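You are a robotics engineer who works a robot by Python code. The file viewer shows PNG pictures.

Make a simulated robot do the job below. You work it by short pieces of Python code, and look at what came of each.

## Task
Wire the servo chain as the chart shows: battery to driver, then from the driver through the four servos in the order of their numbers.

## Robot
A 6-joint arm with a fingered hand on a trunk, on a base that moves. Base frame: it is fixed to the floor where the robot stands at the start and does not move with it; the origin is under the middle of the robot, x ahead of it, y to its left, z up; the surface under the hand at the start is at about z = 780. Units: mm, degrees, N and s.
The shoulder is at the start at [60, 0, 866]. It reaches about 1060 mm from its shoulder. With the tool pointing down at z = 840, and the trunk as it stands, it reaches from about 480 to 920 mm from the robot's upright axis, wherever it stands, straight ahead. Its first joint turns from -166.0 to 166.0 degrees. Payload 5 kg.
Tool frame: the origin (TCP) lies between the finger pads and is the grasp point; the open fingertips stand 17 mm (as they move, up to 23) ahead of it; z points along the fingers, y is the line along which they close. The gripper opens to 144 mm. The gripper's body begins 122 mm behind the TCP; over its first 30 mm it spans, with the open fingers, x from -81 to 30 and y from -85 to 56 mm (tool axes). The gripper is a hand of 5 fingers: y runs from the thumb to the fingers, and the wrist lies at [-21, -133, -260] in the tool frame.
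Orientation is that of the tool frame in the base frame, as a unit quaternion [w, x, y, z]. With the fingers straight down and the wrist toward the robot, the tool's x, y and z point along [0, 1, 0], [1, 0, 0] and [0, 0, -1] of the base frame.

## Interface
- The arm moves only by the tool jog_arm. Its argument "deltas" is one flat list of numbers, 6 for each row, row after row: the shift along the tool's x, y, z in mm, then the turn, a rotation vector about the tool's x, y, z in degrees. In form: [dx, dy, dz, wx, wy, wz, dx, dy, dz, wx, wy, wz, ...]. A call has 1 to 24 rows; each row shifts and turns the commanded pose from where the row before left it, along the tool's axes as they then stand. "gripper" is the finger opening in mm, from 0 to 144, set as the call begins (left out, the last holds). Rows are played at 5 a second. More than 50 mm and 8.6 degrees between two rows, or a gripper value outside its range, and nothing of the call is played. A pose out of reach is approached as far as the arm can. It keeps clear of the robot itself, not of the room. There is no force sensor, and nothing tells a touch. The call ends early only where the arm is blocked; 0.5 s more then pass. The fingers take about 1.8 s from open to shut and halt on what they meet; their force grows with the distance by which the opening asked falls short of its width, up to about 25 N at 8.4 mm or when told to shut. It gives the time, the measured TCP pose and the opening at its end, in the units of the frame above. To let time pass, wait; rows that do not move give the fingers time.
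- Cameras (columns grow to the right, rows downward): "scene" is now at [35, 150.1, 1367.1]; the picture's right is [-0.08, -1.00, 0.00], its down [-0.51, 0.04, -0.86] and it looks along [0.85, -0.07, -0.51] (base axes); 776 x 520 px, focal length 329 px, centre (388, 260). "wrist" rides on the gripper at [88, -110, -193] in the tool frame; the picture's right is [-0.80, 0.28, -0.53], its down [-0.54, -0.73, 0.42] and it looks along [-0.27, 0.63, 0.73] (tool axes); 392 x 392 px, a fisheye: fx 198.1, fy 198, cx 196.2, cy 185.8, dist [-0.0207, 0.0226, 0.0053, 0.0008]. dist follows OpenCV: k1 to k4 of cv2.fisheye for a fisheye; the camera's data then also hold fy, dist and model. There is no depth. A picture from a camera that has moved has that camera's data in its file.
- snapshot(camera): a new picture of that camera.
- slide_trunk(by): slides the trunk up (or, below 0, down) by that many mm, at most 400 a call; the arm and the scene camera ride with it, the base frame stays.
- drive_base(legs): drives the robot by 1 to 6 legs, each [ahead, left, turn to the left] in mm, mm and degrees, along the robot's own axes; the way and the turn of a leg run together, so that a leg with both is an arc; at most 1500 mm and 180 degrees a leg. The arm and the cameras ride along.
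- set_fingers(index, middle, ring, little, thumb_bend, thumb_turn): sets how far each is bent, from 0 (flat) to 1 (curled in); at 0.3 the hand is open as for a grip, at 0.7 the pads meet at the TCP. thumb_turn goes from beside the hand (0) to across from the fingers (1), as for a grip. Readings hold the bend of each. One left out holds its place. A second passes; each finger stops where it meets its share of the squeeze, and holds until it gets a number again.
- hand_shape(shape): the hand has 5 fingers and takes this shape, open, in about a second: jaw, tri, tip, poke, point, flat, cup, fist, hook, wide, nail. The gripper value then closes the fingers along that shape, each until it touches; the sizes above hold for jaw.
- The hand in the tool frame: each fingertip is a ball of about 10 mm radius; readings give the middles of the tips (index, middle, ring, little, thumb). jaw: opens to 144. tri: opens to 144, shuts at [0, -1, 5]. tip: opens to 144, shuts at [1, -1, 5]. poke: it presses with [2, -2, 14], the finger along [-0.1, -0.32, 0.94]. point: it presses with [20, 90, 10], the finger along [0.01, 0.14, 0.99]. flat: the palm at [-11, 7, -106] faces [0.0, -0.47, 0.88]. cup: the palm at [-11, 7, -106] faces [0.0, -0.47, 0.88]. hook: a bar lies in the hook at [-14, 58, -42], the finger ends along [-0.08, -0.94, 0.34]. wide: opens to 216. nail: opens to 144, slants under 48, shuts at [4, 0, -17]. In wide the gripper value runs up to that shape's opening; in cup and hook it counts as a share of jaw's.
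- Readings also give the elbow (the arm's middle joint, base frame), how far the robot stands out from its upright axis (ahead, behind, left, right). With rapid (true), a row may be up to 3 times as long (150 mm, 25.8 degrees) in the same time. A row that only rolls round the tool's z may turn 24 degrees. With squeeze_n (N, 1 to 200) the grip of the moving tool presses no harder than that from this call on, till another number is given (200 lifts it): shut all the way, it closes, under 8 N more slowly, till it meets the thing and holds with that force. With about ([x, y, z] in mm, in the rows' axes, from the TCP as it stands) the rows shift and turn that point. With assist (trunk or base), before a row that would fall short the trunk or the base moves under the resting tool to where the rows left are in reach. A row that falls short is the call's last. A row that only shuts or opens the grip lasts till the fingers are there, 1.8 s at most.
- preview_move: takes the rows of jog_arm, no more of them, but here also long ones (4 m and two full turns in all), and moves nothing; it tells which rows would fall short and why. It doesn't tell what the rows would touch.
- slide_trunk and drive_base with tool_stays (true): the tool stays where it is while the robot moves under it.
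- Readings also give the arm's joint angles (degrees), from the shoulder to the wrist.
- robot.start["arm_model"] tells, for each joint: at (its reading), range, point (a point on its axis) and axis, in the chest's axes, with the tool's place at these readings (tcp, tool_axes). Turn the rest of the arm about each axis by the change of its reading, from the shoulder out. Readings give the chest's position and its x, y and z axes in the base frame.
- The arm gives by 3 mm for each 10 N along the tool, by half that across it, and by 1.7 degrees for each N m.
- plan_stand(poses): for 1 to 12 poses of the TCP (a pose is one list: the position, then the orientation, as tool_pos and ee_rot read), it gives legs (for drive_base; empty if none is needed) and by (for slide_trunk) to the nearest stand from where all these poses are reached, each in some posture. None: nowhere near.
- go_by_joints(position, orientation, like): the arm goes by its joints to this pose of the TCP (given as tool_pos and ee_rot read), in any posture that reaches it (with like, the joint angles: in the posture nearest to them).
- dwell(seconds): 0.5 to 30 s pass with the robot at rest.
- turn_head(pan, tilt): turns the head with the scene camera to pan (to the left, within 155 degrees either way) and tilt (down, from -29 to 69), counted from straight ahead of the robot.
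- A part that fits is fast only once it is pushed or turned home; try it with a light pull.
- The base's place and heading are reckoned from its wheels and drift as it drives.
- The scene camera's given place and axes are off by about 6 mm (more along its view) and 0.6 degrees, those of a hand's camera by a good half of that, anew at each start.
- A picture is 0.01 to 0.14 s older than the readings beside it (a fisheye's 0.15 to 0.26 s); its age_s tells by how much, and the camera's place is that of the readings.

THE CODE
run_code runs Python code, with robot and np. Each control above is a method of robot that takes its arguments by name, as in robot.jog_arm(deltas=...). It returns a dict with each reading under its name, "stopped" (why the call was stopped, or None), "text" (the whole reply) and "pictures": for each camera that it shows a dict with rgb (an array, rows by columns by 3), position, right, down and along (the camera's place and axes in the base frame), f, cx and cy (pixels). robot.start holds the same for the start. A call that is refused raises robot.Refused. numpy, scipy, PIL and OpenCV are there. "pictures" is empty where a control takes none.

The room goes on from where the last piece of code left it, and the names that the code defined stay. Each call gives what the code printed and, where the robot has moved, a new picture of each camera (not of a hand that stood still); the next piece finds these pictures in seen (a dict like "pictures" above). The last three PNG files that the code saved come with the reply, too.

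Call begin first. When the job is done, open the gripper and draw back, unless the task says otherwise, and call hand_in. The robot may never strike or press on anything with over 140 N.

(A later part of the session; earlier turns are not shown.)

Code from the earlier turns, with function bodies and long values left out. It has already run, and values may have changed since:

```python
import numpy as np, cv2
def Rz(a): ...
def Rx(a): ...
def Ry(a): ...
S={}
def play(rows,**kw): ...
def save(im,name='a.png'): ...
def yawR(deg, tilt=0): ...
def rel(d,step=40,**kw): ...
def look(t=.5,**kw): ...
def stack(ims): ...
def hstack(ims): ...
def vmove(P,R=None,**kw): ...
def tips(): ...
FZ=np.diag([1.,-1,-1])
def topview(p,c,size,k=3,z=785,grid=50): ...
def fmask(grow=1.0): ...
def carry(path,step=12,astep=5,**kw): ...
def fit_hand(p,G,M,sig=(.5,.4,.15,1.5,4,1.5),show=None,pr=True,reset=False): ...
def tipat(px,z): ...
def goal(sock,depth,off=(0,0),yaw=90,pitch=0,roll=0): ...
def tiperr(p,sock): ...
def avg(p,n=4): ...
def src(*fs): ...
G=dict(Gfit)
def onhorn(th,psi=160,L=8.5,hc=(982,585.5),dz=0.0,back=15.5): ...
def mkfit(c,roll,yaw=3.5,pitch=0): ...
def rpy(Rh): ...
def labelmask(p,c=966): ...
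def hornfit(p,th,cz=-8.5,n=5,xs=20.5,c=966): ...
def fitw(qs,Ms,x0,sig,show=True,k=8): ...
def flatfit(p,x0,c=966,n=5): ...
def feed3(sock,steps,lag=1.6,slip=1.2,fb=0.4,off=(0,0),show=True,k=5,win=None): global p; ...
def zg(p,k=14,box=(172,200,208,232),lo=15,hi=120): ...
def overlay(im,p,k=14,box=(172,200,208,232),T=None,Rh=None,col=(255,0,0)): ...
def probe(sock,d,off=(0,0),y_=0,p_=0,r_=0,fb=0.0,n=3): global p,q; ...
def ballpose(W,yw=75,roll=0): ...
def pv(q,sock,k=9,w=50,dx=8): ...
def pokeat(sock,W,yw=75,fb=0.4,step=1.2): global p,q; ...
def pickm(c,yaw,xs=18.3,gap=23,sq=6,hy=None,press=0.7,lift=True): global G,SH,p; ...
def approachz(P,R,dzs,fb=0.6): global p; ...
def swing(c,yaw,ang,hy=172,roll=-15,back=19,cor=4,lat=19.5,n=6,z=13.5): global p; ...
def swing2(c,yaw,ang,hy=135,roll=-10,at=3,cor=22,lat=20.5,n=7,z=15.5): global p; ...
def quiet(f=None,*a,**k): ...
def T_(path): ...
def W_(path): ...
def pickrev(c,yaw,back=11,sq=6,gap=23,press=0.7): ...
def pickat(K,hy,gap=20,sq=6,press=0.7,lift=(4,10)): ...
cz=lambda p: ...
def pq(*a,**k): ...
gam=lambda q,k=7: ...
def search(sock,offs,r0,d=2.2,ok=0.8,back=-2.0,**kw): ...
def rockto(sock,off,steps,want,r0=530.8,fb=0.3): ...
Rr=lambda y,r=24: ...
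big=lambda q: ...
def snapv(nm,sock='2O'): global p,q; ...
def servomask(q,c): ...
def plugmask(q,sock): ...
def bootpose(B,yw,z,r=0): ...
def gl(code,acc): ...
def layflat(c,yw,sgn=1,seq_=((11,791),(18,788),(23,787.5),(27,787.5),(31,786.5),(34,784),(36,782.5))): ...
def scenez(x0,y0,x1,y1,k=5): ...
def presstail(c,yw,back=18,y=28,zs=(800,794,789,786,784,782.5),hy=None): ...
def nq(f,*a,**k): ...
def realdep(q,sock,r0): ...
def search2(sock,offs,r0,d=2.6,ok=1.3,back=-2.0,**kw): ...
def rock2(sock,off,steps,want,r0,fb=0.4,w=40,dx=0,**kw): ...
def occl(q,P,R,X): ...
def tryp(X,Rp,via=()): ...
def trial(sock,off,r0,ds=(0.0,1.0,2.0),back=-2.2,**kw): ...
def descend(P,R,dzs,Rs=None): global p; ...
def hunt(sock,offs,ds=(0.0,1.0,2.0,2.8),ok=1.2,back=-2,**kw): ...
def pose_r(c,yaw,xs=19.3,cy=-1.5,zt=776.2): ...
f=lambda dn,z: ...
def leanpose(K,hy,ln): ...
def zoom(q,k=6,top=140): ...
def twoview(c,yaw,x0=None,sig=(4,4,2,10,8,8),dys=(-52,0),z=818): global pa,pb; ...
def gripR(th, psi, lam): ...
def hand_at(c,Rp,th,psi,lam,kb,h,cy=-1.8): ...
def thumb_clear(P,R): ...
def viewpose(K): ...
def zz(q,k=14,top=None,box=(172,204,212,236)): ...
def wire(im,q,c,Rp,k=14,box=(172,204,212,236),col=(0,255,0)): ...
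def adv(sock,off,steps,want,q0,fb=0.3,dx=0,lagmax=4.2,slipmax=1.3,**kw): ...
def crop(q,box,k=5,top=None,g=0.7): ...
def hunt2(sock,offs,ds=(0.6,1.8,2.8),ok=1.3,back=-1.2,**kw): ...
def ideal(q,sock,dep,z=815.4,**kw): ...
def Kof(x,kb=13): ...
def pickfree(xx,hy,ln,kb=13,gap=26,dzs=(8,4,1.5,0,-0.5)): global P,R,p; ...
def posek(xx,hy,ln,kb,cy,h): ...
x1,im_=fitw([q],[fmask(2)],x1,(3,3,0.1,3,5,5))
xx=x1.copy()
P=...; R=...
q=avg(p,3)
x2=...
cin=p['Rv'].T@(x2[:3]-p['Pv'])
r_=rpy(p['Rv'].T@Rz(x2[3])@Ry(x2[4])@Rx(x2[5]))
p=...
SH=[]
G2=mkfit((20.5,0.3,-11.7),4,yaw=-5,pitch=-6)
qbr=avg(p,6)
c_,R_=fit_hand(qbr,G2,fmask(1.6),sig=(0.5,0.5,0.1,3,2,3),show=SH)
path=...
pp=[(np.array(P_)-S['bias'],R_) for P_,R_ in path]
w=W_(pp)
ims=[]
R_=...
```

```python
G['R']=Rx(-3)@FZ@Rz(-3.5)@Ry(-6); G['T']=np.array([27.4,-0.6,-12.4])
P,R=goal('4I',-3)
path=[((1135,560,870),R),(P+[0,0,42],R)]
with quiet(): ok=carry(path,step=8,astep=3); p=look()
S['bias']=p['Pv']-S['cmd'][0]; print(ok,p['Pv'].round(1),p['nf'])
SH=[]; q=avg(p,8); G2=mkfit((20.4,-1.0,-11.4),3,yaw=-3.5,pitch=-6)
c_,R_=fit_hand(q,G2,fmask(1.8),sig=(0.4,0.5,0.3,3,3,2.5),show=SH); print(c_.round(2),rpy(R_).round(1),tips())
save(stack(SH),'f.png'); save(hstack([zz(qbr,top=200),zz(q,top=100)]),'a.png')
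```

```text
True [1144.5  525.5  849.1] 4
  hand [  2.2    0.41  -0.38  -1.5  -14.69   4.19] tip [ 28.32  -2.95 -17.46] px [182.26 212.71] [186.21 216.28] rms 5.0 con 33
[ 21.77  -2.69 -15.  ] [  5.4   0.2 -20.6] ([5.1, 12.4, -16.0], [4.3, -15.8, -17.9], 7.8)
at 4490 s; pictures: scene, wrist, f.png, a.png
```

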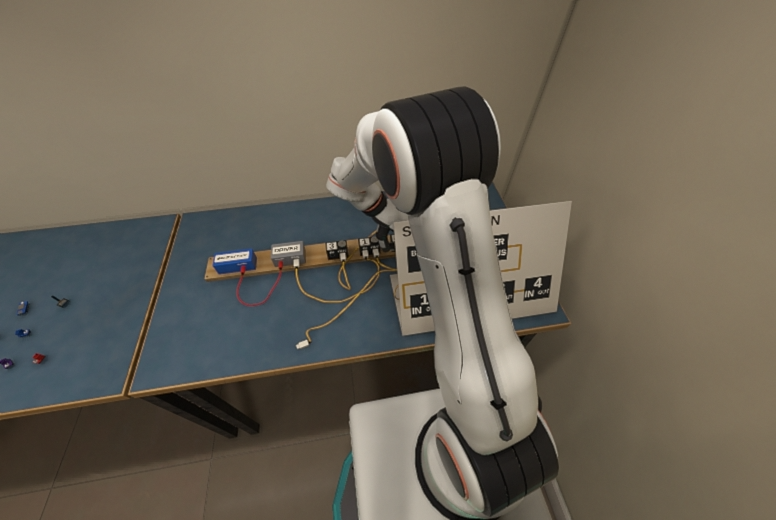

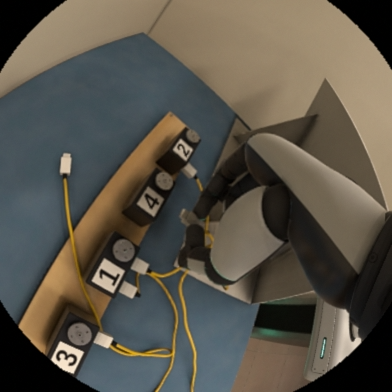

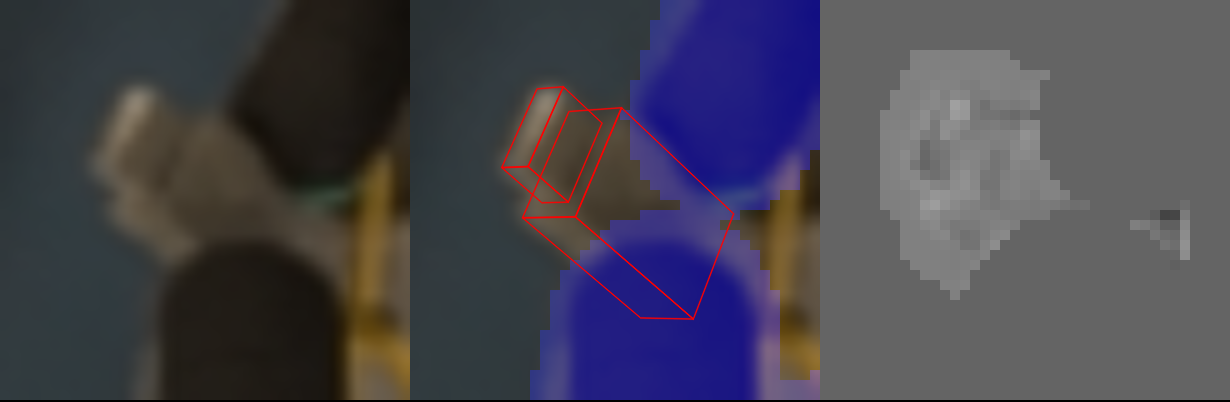

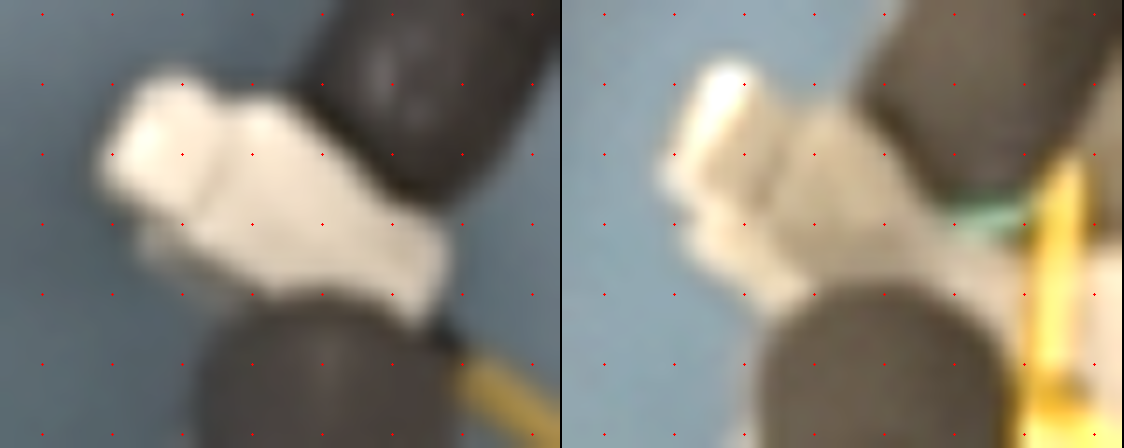

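```python
path=[((1135,560,875),R),((1080,600,890),yawR(115)),((1030,665,885),yawR(150))]
with quiet(): ok=carry(path,step=10,astep=3); p=look()
S['bias']=p['Pv']-S['cmd'][0]; print(ok,p['Pv'].round(1),p['nf'])
SH=[]; q=avg(p,8); G2=mkfit((20.4,-1.0,-12.5),3,yaw=-3,pitch=-13)
for i in range(2): c_,R_=fit_hand(q,G2,fmask(1.6),sig=(0.8,0.8,0.6,4,6,4),show=SH); print(c_.round(2),rpy(R_).round(1),tips())
save(stack(SH[-1:]),'f.png'); save(hstack([zz(qbr,top=200),zz(q)]),'a.png')
```

```text
True [1033.6  667.2  884.4] 5
  hand [ 0.42  0.38  0.71 -4.68 11.2  -2.25] tip [ 27.97   0.18 -10.6 ] px [180.5  212.55] [185.33 216.3 ] rms 8.7 con 59
[ 21.01  -0.5  -10.33] [ 7.4 -5.8 -1.5] ([5.8, 12.6, -14.4], [4.3, -15.8, -17.9], 7.1)
  hand [ 0.42  0.38  0.71 -4.68 11.2  -2.25] tip [ 27.97   0.18 -10.6 ] px [180.5  212.55] [185.33 216.3 ] rms 8.7 con 59
[ 21.01  -0.5  -10.33] [ 7.4 -5.8 -1.5] ([5.8, 12.6, -14.4], [4.3, -15.8, -17.9], 7.1)
at 4497 s; pictures: scene, wrist, f.png, a.png
```

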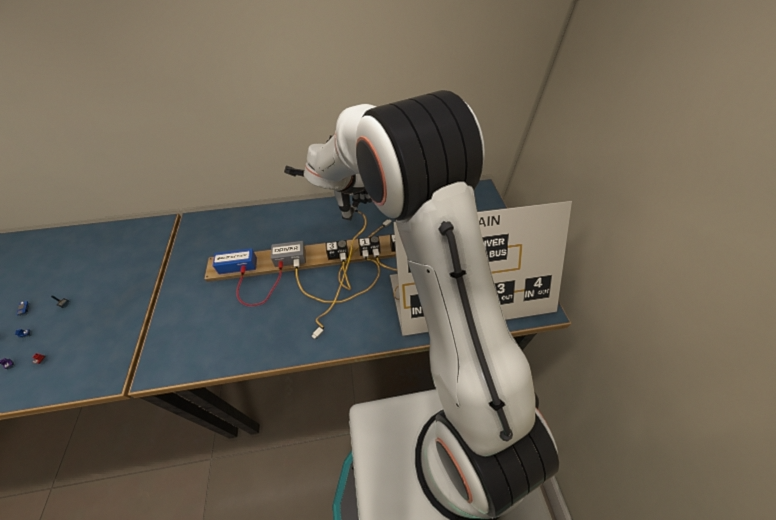

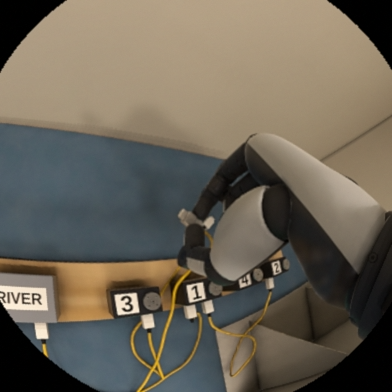

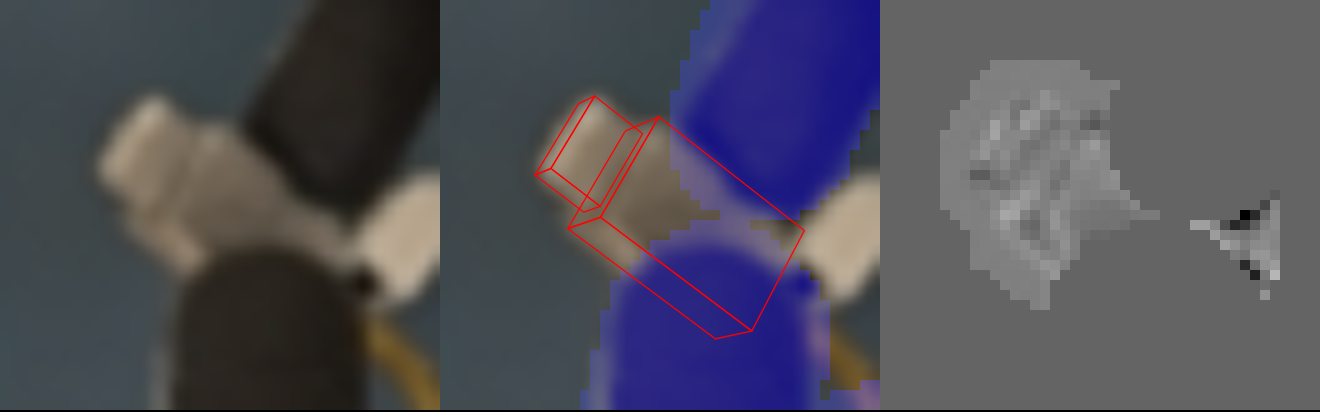

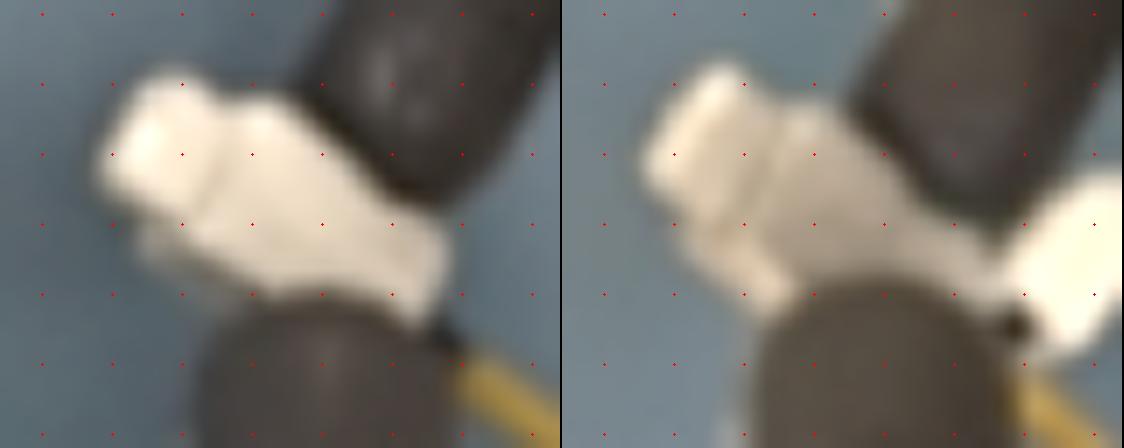

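```python
path=[((1005,705,850),yawR(140)),((990,725,800),yawR(132)),((990,725,782),yawR(132))]
pp=[(np.array(P_)-S['bias'],R_) for P_,R_ in path]; print(W_(pp))
with quiet(): ok=carry(path,step=8,astep=3); p=look()
S['bias']=p['Pv']-S['cmd'][0]; print(ok,p['Pv'].round(1),p['nf'])
ims=[zz(avg(p,4),k=10)]
if ok:
    Pq=np.array([990,725,775.0]); Rq=yawR(132)
    with quiet():
        vmove(Pq+[0,0,2],Rq,step=2); vmove(Pq,Rq,step=1.5); p=look(); ims.append(zz(avg(p,4),k=10))
    print((p['Pv']-Pq).round(1),tips())
    with quiet():
        play([[0]*6],gripper=15,squeeze_n=5); p=look(); ims.append(zz(avg(p,4),k=10))
    print((p['Pv']-Pq).round(1),tips())
save(hstack(ims),'a.png')
```

```text
(True, 0.0, {})
True [992.2 724.8 781.9] 2
[0.3 1.3 3.7] ([4.5, 13.6, -15.9], [3.2, -15.9, -18.8], 8.1)
[ 0.4  0.9 -0. ] ([4.8, 16.6, -16.0], [2.1, -17.8, -18.1], 13.9)
at 4507 s; pictures: scene, wrist, a.png
```

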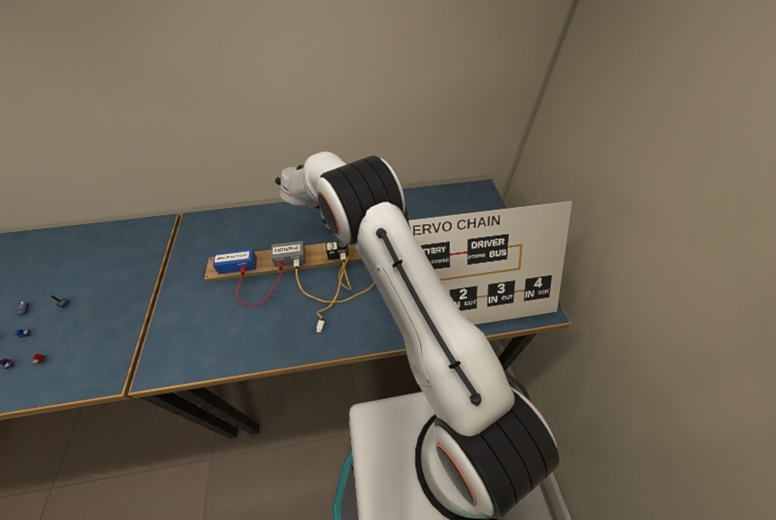

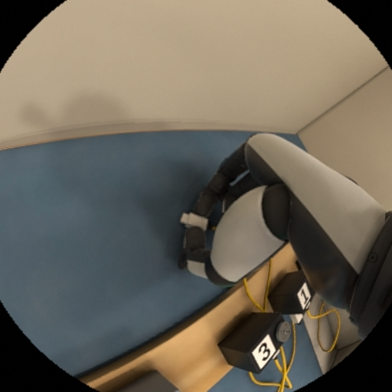

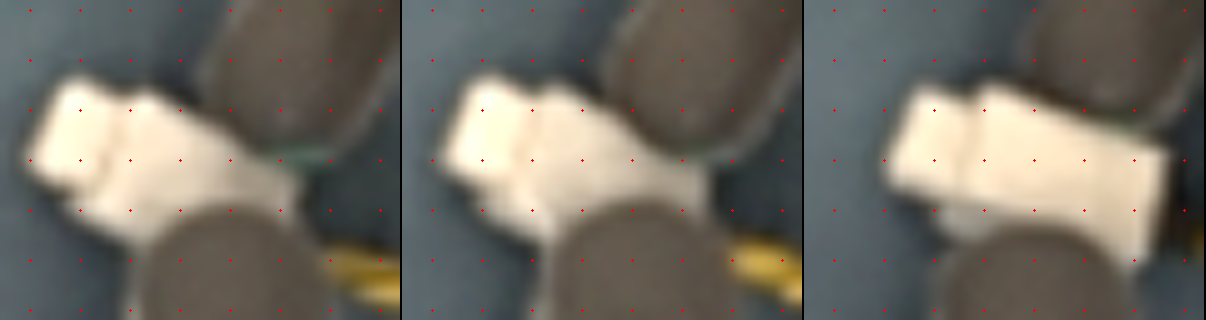

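```python
with quiet():
    play([[0]*6],gripper=32,squeeze_n=200); vmove(Pq+[0,0,14],Rq,step=3); vmove(Pq+[0,0,42],Rq,step=8,gripper=40); p=look()
q=avg(p,3); save(topview(q,(995,715),(120,120),k=6,z=785,grid=10),'a.png')
```

```text
at 4511 s; pictures: scene, wrist, a.png
```

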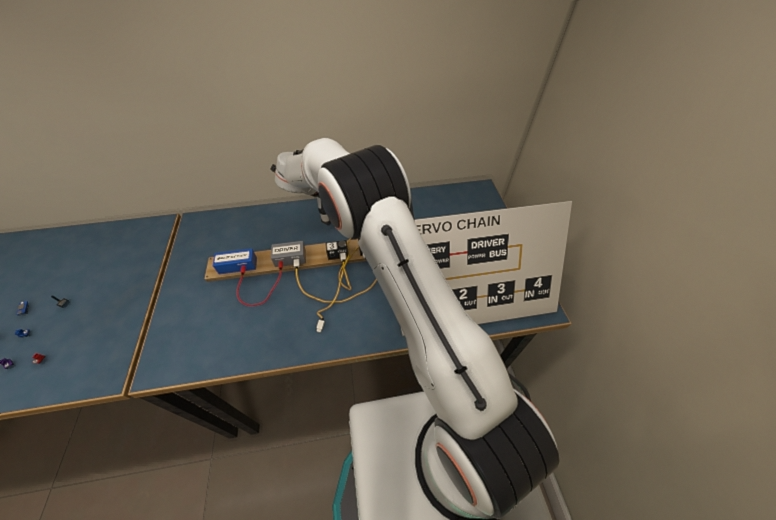

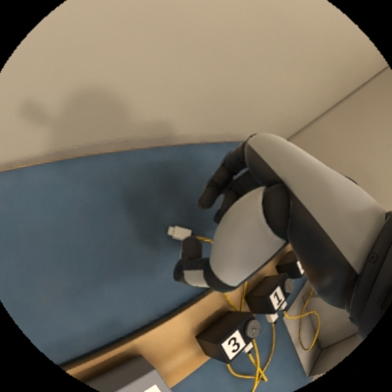

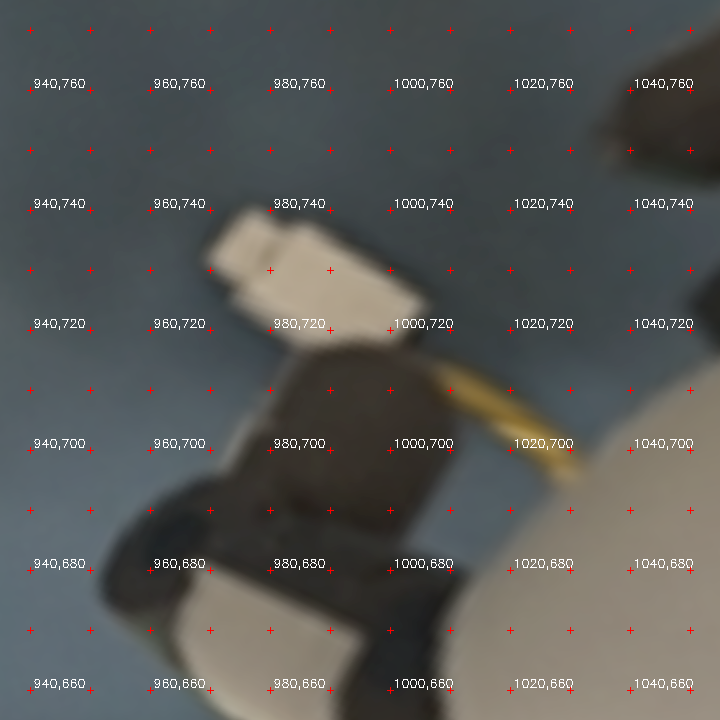

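```python
x=twoview((979,731),143,x0=(979,731,783.5,143,15,0),dys=(-45,25),z=820,sig=(4,4,2,10,12,10))
```

```text
[979.44 732.02 783.96 138.68  17.88   1.86] cost 307.0 1161
[979.43 732.02 783.96 138.67  17.91   1.87] cost 302.6 1161
at 4518 s; pictures: scene, wrist, f.png
```

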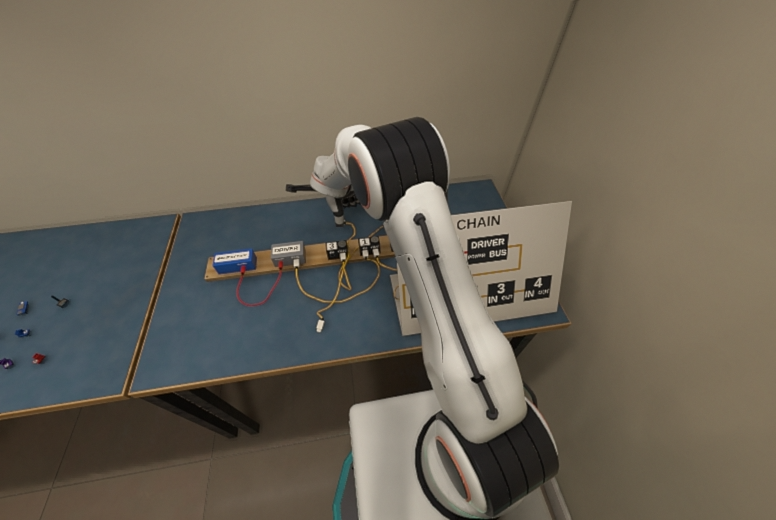

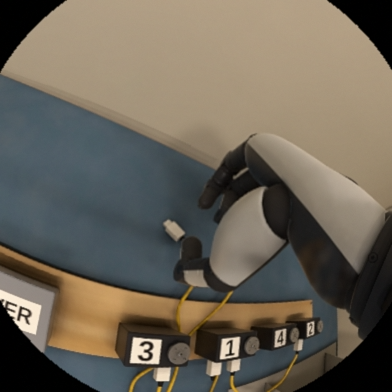

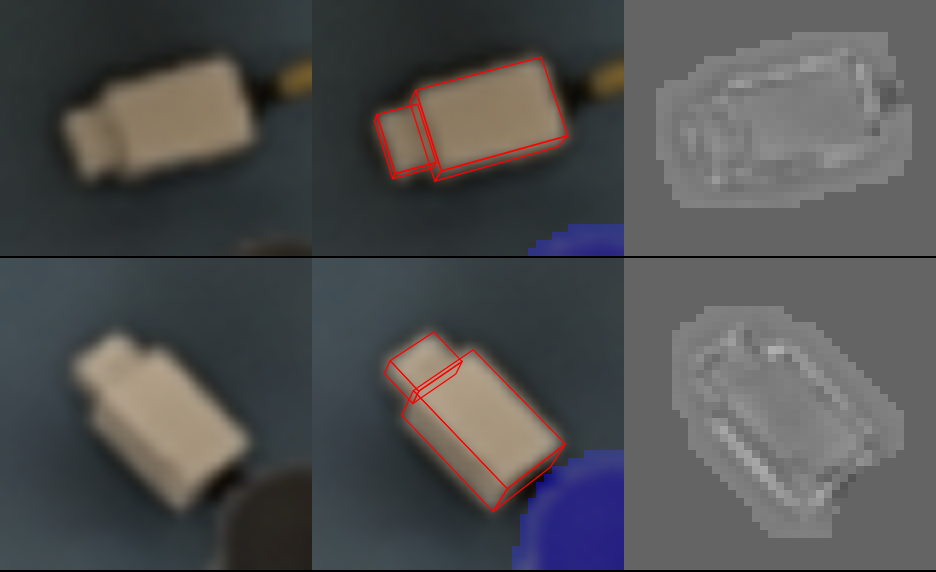

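```python
xx=x.copy(); xx[2]=783.2; xx[4]=17; xx[5]=0.5
x2=pickfree(xx,140.3,19,kb=14,gap=25,dzs=(8,4,1.5,0,-0.3))
```

```text
(True, 0.0, {}) [989.5 723.2 787.3]
[979.85 731.93 783.29 139.54  17.19   0.28] cost 112.7 614
3
8 [ 0.  -0.3  0.1] 3 ([4.2, 22.9, -15.4], [3.0, -24.4, -17.7], 24.7)
4 [-0.2  0.6  0.2] 3 ([4.2, 22.9, -15.4], [3.0, -24.4, -17.7], 24.7)
1.5 [-0.3  0.3  0.6] 3 ([4.2, 22.9, -15.4], [3.0, -24.4, -17.7], 24.7)
0 [-0.2 -0.5 -0.1] 3 ([4.2, 22.9, -15.4], [3.0, -24.4, -17.7], 24.7)
-0.3 [-0.3  0.6  0.2] 3 ([4.2, 22.9, -15.4], [3.0, -24.4, -17.7], 24.7)
[979.52 732.03 783.32 139.25  17.61   0.14] cost 205.7 610
in hand [17.7 -1.5 -8.6]
at 4528 s; pictures: scene, wrist, f.png, a.png
```

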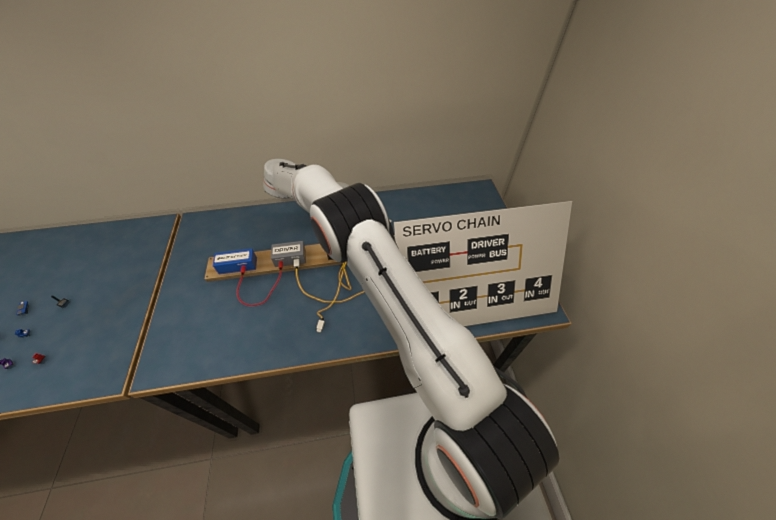

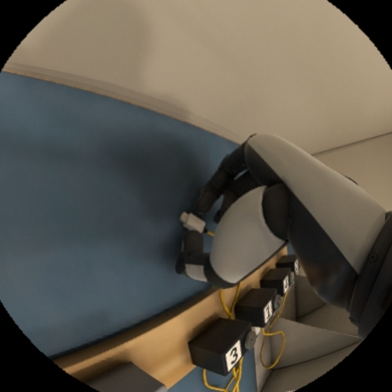

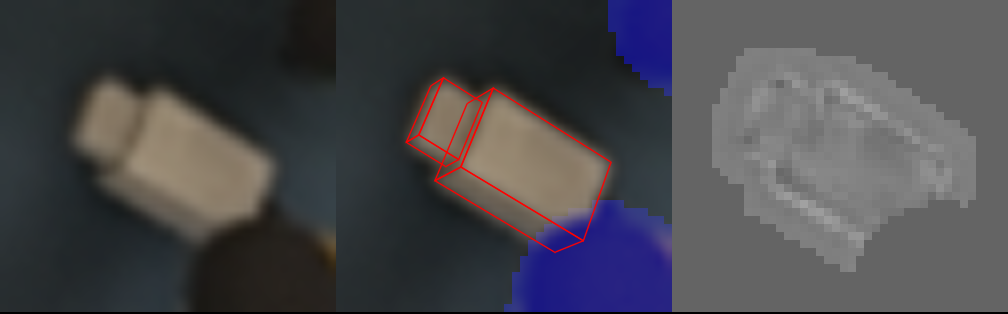

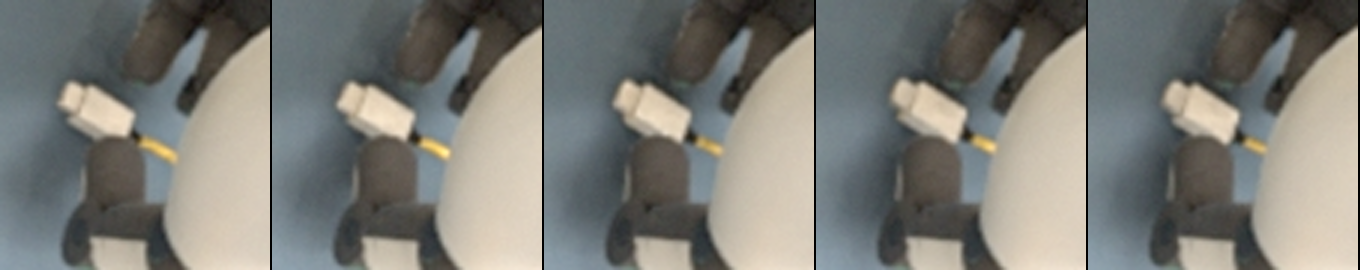

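```python
SH=[]
with quiet(): play([[0]*6],gripper=0,squeeze_n=6); p=look()
print(tips()); q=avg(p,4); x3,im_=fitw([q],[fmask(1.6)],x2,(3,3,0.1,8,1,1)); cin=p['Rv'].T@(x3[:3]-p['Pv']); r_=rpy(p['Rv'].T@Rz(x3[3])@Ry(x3[4])@Rx(x3[5])); print('in hand',cin.round(1),r_.round(1))
with quiet():
    vmove(P+[0,0,4],R,step=2); play([[0]*6],gripper=0,squeeze_n=10); P1,R1=leanpose((992,715,815),145,5); vmove(P1,R1,step=5,astep=3); p=look()
G2=mkfit(cin,r_[0],yaw=r_[1],pitch=r_[2]); qbr=avg(p,6)
c_,R_=fit_hand(qbr,G2,fmask(1.7),sig=(0.5,0.5,0.15,1.5,3,2),show=SH); print(c_.round(2),rpy(R_).round(1),tips())
save(stack(im_+SH),'f.png')
```

```text
([4.7, 12.6, -16.3], [2.6, -17.5, -18.0], 8.5)
[979.13 731.46 783.34 140.49  17.74   0.02] cost 129.8 400
in hand [17.6 -2.2 -8.6] [ 0.4  1.1 -1.4]
  hand [ 0.14 -0.04  0.05 -0.57 -0.15  0.21] tip [24.78 -2.36 -8.92] px [181.39 216.33] [186.5  219.39] rms 3.5 con 79
[17.78 -2.2  -8.73] [ 1.   1.3 -1.5] ([4.7, 12.6, -16.3], [2.6, -15.9, -17.9], 7.3)
at 4533 s; pictures: scene, wrist, f.png
```

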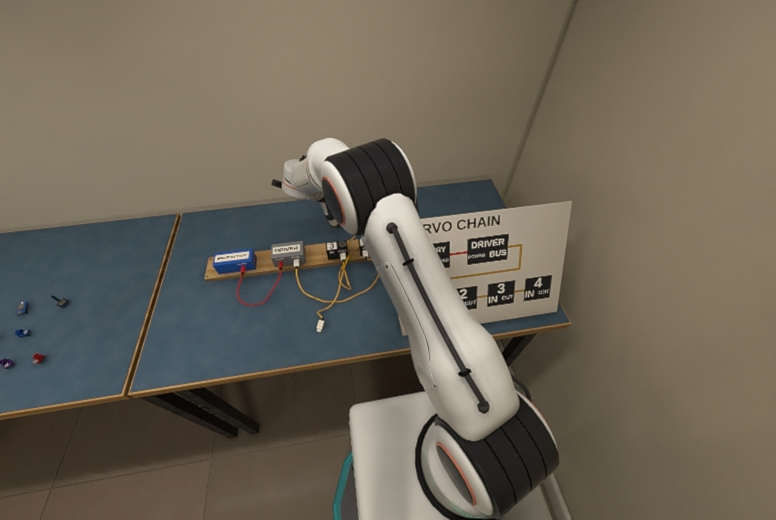

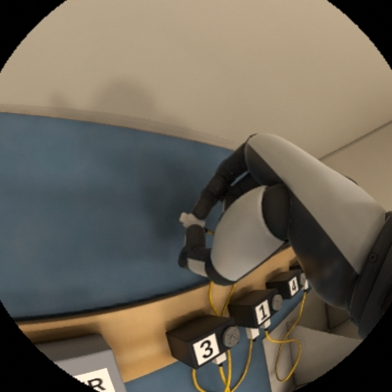

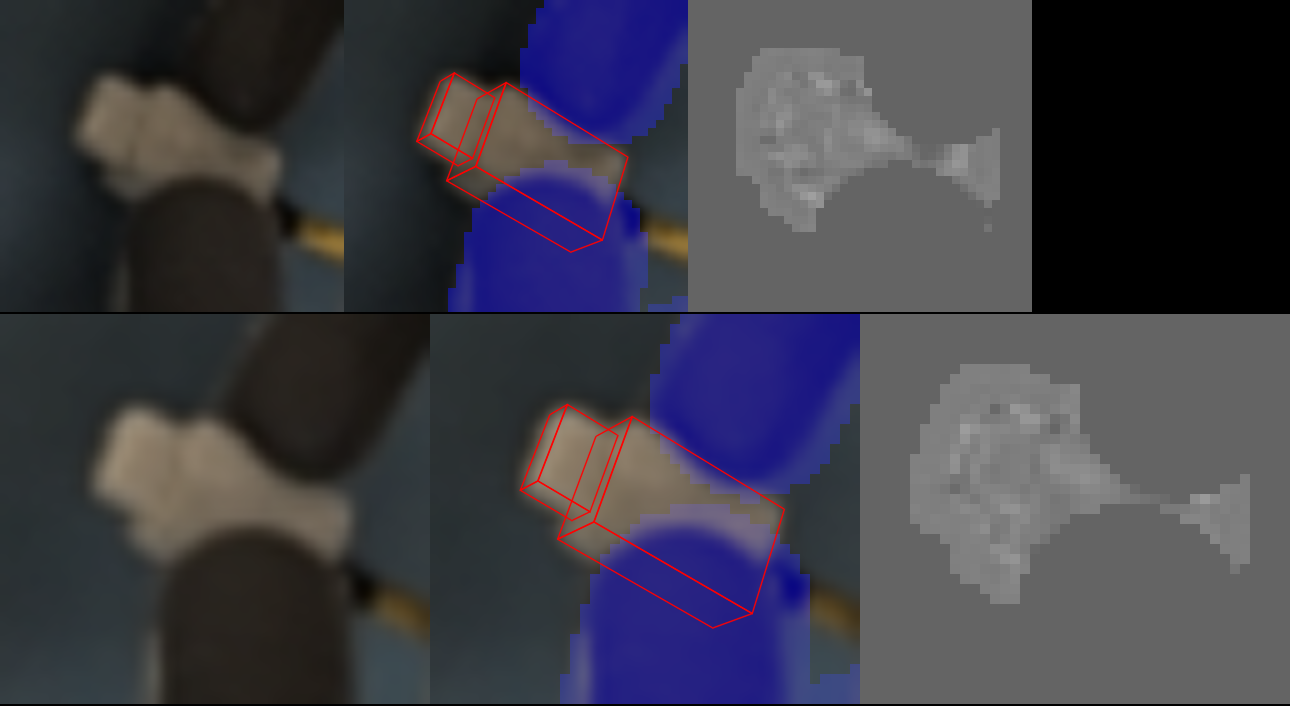

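```python
for th,h in ((7.5,6.8),(6,6.8),(9,6.8)):
    P_,R_=hand_at((1266,566,815.3),Rz(90),th,1,3,15,h); print(th,h,np.round(thumb_clear(P_,R_),1),W_([(P_-S['bias'],R_)])[2])
with quiet():
    vmove(P+[0,0,6],R,step=5,astep=3); vmove(P+[0,0,0.3],R,step=2)
    play([[0]*6],gripper=15,squeeze_n=5); play([[0]*6],gripper=26,squeeze_n=200); p=look()
    vmove(P+[0,0,16],R,step=3); p=look()
q=avg(p,5); x2,im_=fitw([q],[fmask(2)],x3,(3,3,0.1,5,3,4)); save(stack(im_),'f.png')
```

```text
7.5 6.8 [0.6 3.8] {'board': (-14, 'knuckles')}
6 6.8 [-0.   3.1] {'board': (-14, 'knuckles')}
9 6.8 [1.2 4.6] {'board': (-15, 'knuckles')}
[982.24 728.3  783.39 140.74  20.39   0.27] cost 85.6 547
at 4540 s; pictures: scene, wrist, f.png
```

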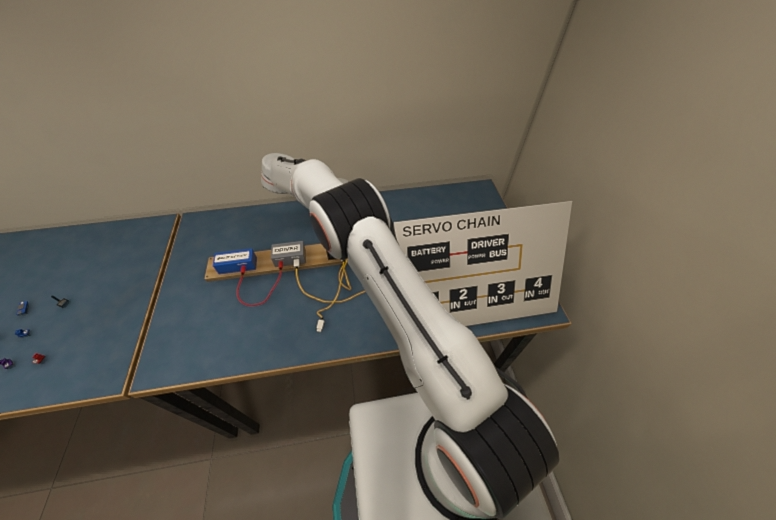

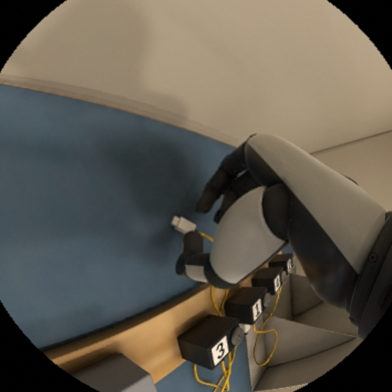

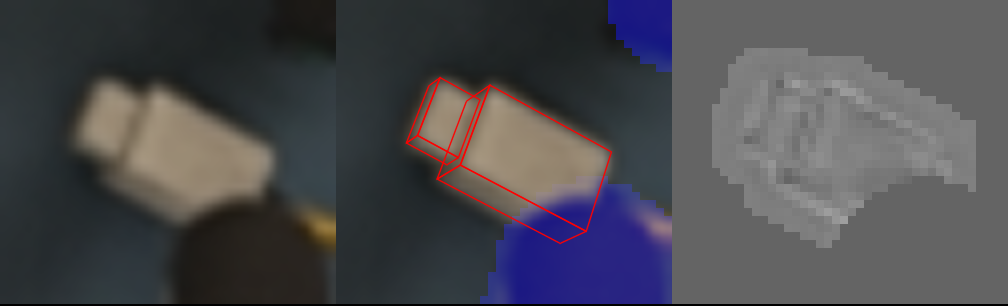

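```python
for f in [hand_at, gripR, thumb_clear, goal, tiperr, descend, probe, adv, hunt, hunt2, pickfree, leanpose, Kof, twoview, mkfit, fit_hand, rpy, tipat]:
    try:
        src(f)
    except Exception as e:
        print(f, e)
    print('---')
print(G); print({k:v for k,v in S.items() if not hasattr(v,'shape') or np.size(v)<20})
```

```text
EXCEPT_START; if_true ? ->L870; RERAISE; L870:; POP_EXCEPT; goto L394; POP_EXCEPT; RERAISE; PUSH_EXC_INFO; WITH_EXCEPT_START; if_true ? ->L904; RERAISE; L904:; POP_EXCEPT; goto L516; POP_EXCEPT; RERAISE
---
def hunt2 (sock, offs, ds=(0.6, 1.8, 2.8), ok=1.3, back=-1.2, **kw) :
    L6:<offs>; off=next(offs) else L828; BEFORE_WITH; quiet(); probe(*(sock,(back-0.8)),**{('off', 'n'):S['off'],1}+*S['kw']); S['off']=off; S['kw']=kw; L158:<range(4)>; i=next(range(4)) else L334; e0=probe(*(sock,(back+(0.25*i))),**{('off', 'fb', 'n'):off,0.6,1}+*kw); if_true i ->L226; goto L158; L226:; if_true (abs((e0[0]-off[0]))<0.3) ->L278; goto L158; L278:; if_true (abs((e0[2]-off[1]))<0.3) ->L330; goto L158; L330:; goto L338; L334:; L338:; None(None,None); L354:; q0=avg(seq[-1],5); out=[('(%.1f %.1f %.1f)'%tuple(e0))]; L426:<ds>; d=next(ds) else L720; BEFORE_WITH; quiet(); e=probe(*(sock,d),**{('off', 'n', 'fb'):off,1,0.3}+*kw); None(None,None); L502:; q=avg(seq[-1],5); b_=shift(q0,q,WBOOT); dep=(e[1]-(1.15*(b_@[0.88,0.47]))); out.append(('[%.1f %.1f %.1f r%.2f b%s]'%e+*dep+*b_.round(1))); if_true ((e[1]-dep)>1.1) ->L716; goto L426; L716:; goto L724; L720:; L724:; print(off,kw,' '.join(out),S['r']['finger_gap']); if_true (dep>ok) ->L818; goto L6; L818:; SWAP; (off,q0); return ?; L828:; return (None,q0); PUSH_EXC_INFO; WITH_EXCEPT_START; if_true ? ->L858; RERAISE; L858:; POP_EXCEPT; goto L354; POP_EXCEPT; RERAISE; PUSH_EXC_INFO; WITH_EXCEPT_START; if_true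 ? ->L894; RERAISE; L894:; POP_EXCEPT; goto L502; POP_EXCEPT; RERAISE
---
def pickfree (xx, hy, ln, kb=13, gap=26, dzs=(8, 4, 1.5, 0, -0.5)) :
    K=Kof(xx,kb); _=leanpose(K,hy,ln); P=_0; R=_1; pp=[(((P+(0, 0, 45))-S['bias']),R),((P-S['bias']),R)]; w=W_(pp); print(w,K.round(1)); if_true w[0] ->L248; return None; L248:; ims=[]; BEFORE_WITH; quiet(); vmove((P+(0, 0, 45)),R,step=8,astep=4,gripper=gap,squeeze_n=200); p=look(); S['bias']=(p['Pv']-S['cmd'][0]); vmove((P+(0, 0, 17)),R,step=5); p=look(); S['bias']=(p['Pv']-S['cmd'][0]); None(None,None); L548:; q=avg(p,4); _=fitw([q],[fmask(2)],xx,(3, 3, 0.1, 3, 0.5, 0.5)); xx=_0; im_=_1; save(stack(im_),'f.png'); print(p['nf']); K=Kof(xx,kb); _=leanpose(K,hy,ln); P=_0; R=_1; L768:<dzs>; dz=next(dzs) else L1232; BEFORE_WITH; quiet(); vmove((P+[0,0,dz]),R,step=3); p=look(); None(None,None); L882:; e=((p['Pv']-P)-[0,0,dz]); print(dz,e.round(1),p['nf'],tips()); ims.append(zoom(p,k=3,top=160)); if_false (e[2]>1.9) ->L1094; goto L1236; L1094:; S['bias']=(S['bias']+((0.7*np.clip(e,-2,2))*np.array((1, 1, 0)))); goto L768; L1232:; L1236:; q=avg(p,4); _=fitw([q],[fmask(2)],xx,(3, 3, 0.1, 3, 0.5, 0.5)); x2=_0; im_=_1; print('in hand',(p['Rv'].T@(x2[None:3]-p['Pv'])).round(1)); save(hstack(ims),'a.png'); return x2; PUSH_EXC_INFO; WITH_EXCEPT_START; if_true ? ->L1506; RERAISE; L1506:; POP_EXCEPT; goto L548; POP_EXCEPT; RERAISE; PUSH_EXC_INFO; WITH_EXCEPT_START; if_true ? ->L1542; RERAISE; L1542:; POP_EXCEPT; goto L882; POP_EXCEPT; RERAISE
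---
def leanpose (K, hy, ln) :
    R=((Rz(hy)@Ry(ln))@FZ.T); return ((np.array(K,float)-(R@np.array((4, -1, -8.0)))),R)
---
def Kof (x, kb=13) :
    Rp=(Rz(x[3])@Ry(x[4])); return (np.array(x[None:3])-(kb*Rp[(None:None,0)]))
---
def twoview (c, yaw, x0=None, sig=(4, 4, 2, 10, 8, 8), dys=(-52, 0), z=818) :
    qs=[]; L10:<dys>; dy=next(dys) else L442; R=yawR((yaw+dy)); P=(np.array([c[0],c[1],z])-(R@np.array((20, 4, 0)))); BEFORE_WITH; quiet(); ok=go([((P-S['bias']),R)],step=15,astep=5); None(None,None); L242:; if_true ok ->L330; print('refused',dy,W_([((P-S['bias']),R)])); goto L10; L330:; BEFORE_WITH; quiet(); qs.append(avg(look(),4)); None(None,None); goto L10; L442:; pa=qs[-1]; pb=qs[0]; if_not_none x0 ->L502; x0=(c[0],c[1],784,yaw,0,0); L502:; _=fitw(qs,([fmask(2)]*len(qs)),x0,sig); x=_0; ims=_1; _=fitw(qs,([fmask(2)]*len(qs)),x,sig); x=_0; ims=_1; save(stack(ims),'f.png'); return x; PUSH_EXC_INFO; WITH_EXCEPT_START; if_true ? ->L714; RERAISE; L714:; POP_EXCEPT; goto L242; POP_EXCEPT; RERAISE; PUSH_EXC_INFO; WITH_EXCEPT_START; if_true ? ->L748; RERAISE; L748:; POP_EXCEPT; goto L10; POP_EXCEPT; RERAISE
---
def mkfit (c, roll, yaw=3.5, pitch=0) :
    Rn=(((Rx(-roll)@FZ)@Rz(yaw))@Ry(pitch)); c=np.array(c,float); return dict(c=c,R=Rn,D=DIM,K=(c-(Rn[(None:None,0)]*15.5)),x=np.zeros(6),M=maskD())
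---
def fit_hand (p, G, M, sig=(0.5, 0.4, 0.15, 1.5, 4, 1.5), show=None, pr=True, reset=False) :
    pc=handcam(p); x=(G['x'].copy()*not reset); sig=np.array(sig,float); L160:<range(2)>; it=next(range(2)) else L332; o=Obs(*[pc]+*hpose(G,x)+*M+*G['D'],**); sc=(3+(o.con*0.06)); _=lsq(<return np.r_[((o.res(*hpose(G,x),**)/sc),(x/sig))]>,x,(([0.15]*3)+([0.8]*3))); x=_0; r_=_1; cov=_2; goto L160; L332:; G['x']=x; _=hpose(G,x); c=_0; R=_1; G['tip']=(c+(R[(None:None,0)]*G['D']['nl'])); G['px']=proj(pc,G['tip'])[0]; G['pxs']=proj(pc,c)[0]; if_none show ->L568; show.append(o.show(c,R,10)); L568:; if_false pr ->L870; print('  hand',x.round(2),'tip',G['tip'].round(2),'px',G['px'].round(2),G['pxs'].round(2),'rms',(r_[None:-6].std()*sc).round(1),'con',round(o.con)); L870:; return (c,R)
---
def rpy (Rh) :
    f=<return Rot.from_matrix(((((Rx(-x[0])@FZ)@Rz(x[1]))@Ry(x[2])).T@Rh)).as_rotvec()>; return least_squares(f,(0, 0, 0)).x
---
def tipat (px, z) :
    d=ray(*[handcam(V[0])]+*px,**); return (CAMP+((d*(z-CAMP[2]))/d[2]))
---
{'c': array([17.46162071, -1.0064591 , -8.07388928]), 'R': array([[ 0.99266691,  0.06104854, -0.1043335 ],
       [ 0.05516031, -0.99676689, -0.05842182],
       [-0.10756274,  0.05223834, -0.99282497]]), 'D': {'L': 22.0, 'W': 14.0, 'H': 8.0, 'nl': 7.0, 'nw': 10.2, 'nh': 4.0}, 'K': array([  4.50500453,  -0.24162581, -12.14096772]), 'x': array([ 0.24077072,  0.18759827, -0.00931399,  1.52410176,  0.54270127,
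        0.07080917]), 'M': array([[False, False, False, ..., False, False, False],
       [False, False, False, ..., False, False, False],
       [False, False, False, ..., False, False, False],
       ...,
       [False, False, False, ..., False, False, False],
       [False, False, False, ..., False, False, False],
       [False, False, False, ..., False, False, False]], shape=(392, 392)), 'tip': array([24.63205961, -1.74143581, -7.84146547]), 'px': array([181.34078752, 216.19196503]), 'pxs': array([186.49553559, 219.02139093]), 'T': array([ 27.4,  -0.6, -12.4])}
{'r': {'stopped': None, 'text': 't: 4540.4\ntool_pos: [1220.4, 195.1, 797.6]\nee_rot: [0.137, 0.558, 0.813, -0.093]\nfinger_gap: 25.3\nshape: nail\nbend: [0.72, 0.93, 0.95, 0.96, 0.48, 1.0]\nfingertips: [[2.8, 23.3, -16.4], [-13.4, -5.0, -67.4], [-34.8, -10.1, -79.2], [-51.9, -10.9, -88.2], [3.6, -24.9, -18.1]]\njoint angles: [-23.5, 65.9, 0.0, 52.6, -68.0, 80.2, 56.2]\nelbow: [1046.7, -174.9, 1211.8]\ntrunk travel left (down, up): [-514.0, 76.0]\nrobot x, y, heading: [996.5, -564.4, 62.7]\nstands out: [862.0, 319.0, 365.0, 319.0]\nchest position: [997.5, -563.0, 1104.7]\nchest axes: [[0.4586, 0.8886, -0.0018], [-0.8886, 0.4586, -0.0012], [-0.0003, 0.0021, 1.0]]\nhead pan, tilt: [-10.0, 52.1]', 't': 4540.4, 'tool_pos': [1220.4, 195.1, 797.6], 'ee_rot': [0.137, 0.558, 0.813, -0.093], 'finger_gap': 25.3, 'shape': 'nail', 'bend': [0.72, 0.93, 0.95, 0.96, 0.48, 1.0], 'fingertips': [[2.8, 23.3, -16.4], [-13.4, -5.0, -67.4], [-34.8, -10.1, -79.2], [-51.9, -10.9, -88.2], [3.6, -24.9, -18.1]], 'joint angles': [-23.5, 65.9, 0.0, 52.6, -68.0, 80.2, 56.2], 'elbow': [1046.7, -174.9, 1211.8], 'trunk travel left (down, up)': [-514.0, 76.0], 'robot x, y, heading': [996.5, -564.4, 62.7], 'stands out': [862.0, 319.0, 365.0, 319.0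], 'chest position': [997.5, -563.0, 1104.7], 'chest axes': [[0.4586, 0.8886, -0.0018], [-0.8886, 0.4586, -0.0012], [-0.0003, 0.0021, 1.0]], 'head pan, tilt': [-10.0, 52.1], 'pictures': {}}, 'cmd': (array([988.24626622, 725.92693921, 792.15968284]), array([[-0.72748157,  0.63876782,  0.25049199],
       [ 0.60396684,  0.76939956, -0.20796246],
       [-0.32556815,  0.        , -0.94551858]])), 'bias': array([ 7.33462059, -5.98765251,  5.00080501]), 'th': 5, 'off': (-0.1, 0.0), 'kw': {}}
at 4540 s; pictures: none, as the robot has not moved
```

```python
for f in [hand_at, gripR, thumb_clear, goal, tiperr, descend, probe]:
    try:
        src(f)
    except Exception as e:
        print(f, e)
    print('---')
```

```text
def hand_at (c, Rp, th, psi, lam, kb, h, cy=-1.8) :
    R=(Rp@gripR(th,psi,lam)); K=(np.array(c,float)-(kb*Rp[(None:None,0)])); return ((K-(R@np.array([3.7,cy,-h]))),R)
---
def gripR (th, psi, lam) :
    return ((Ry(lam)@Rz(psi))@(Rx(-th)@FZ).T)
---
def thumb_clear (P, R) :
    L90:<np.linspace(0,1,29)>; t=next(np.linspace(0,1,29)) else L210; goto L90; L210:; (P+(R@(np.array((3, -16.8, -18))+(t*np.array((0, -28, -1)))))); t=np.array; pts=?(t); body_=(boxd(pts,(1229, 546, 811.3),(1243, 568, 819.3)).min()-10); boot=(<RETURN_GENERATOR; L12:<.0>; n=next(.0) else L164; YIELD_VALUE; np.linalg.norm((pts-np.array([1236,n,815.3])),axis=1).min(); goto L12; L164:; return None; RERAISE>((540, 542, 544, 546)())-12.5); return (body_,boot); SWAP; min; SWAP; t=?; RERAISE
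---
def goal (sock, depth, off=(0, 0), yaw=90, pitch=0, roll=0) :
    Rp=((Rz(yaw)@Ry(pitch))@Rx(roll)); R=(Rp@G['R'].T); tip=((SOCK[sock]+np.array([off[0],0,off[1]]))+(Rp[(None:None,0)]*depth)); return ((tip-(R@G['T'])),R)
---
def tiperr (p, sock) :
    return ((p['Pv']+(p['Rv']@G['T']))-SOCK[sock])
---
def descend (P, R, dzs, Rs=None) :
    L24:<enumerate(dzs)>; _=next(enumerate(dzs)) else L510; i=_0; dz=_1; if_not_none Rs ->L44; goto L50; L44:<R>; L50:<Rs[i]>; R_=Rs[i]; BEFORE_WITH; quiet(); vmove((P+[0,0,dz]),R_,step=4,astep=1.5); p=look(); None(None,None); L146:<R>; e=((p['Pv']-P)-[0,0,dz]); print(dz,e.round(2),rvec(p['Rv'],R_).round(2),p['nf'],S['r']['finger_gap']); if_false (np.abs(e).max()>3) ->L420; R; return False; L420:; S['bias']=(S['bias']+(0.7*np.clip(e,-2,2))); goto L24; L510:; return True; PUSH_EXC_INFO; WITH_EXCEPT_START; if_true ? ->L534; RERAISE; L534:; POP_EXCEPT; goto L146; POP_EXCEPT; RERAISE
---
def probe (sock, d, off=(0, 0), y_=0, p_=0, r_=0, fb=0.0, n=3) :
    _=goal(sock,d,off=off,yaw=(90+y_),pitch=p_,roll=r_); P=_0; R=_1; vmove(P,(R@Rz(RZC)),step=1.2,astep=1.5); p=look(); seq.append(p); e=tiperr(p,sock); want=((P+(R@G['T']))-SOCK[sock]); S['bias']=(S['bias']+((fb*np.clip((e-want),-0.8,0.8))*np.array((1, 0, 1)))); q=avg(p,n); print((d,off,y_,p_,r_),'tip',e.round(2),'rot',rvec(p['Rv'],R).round(1),'th',shift(ref,q,WTHb).round(2),'ix',shift(ref,q,WIXb).round(2),'boot',shift(ref,q,WBOOT).round(2),'gap',S['r']['finger_gap']); return e
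---
at 4540 s; pictures: none, as the robot has not moved
```

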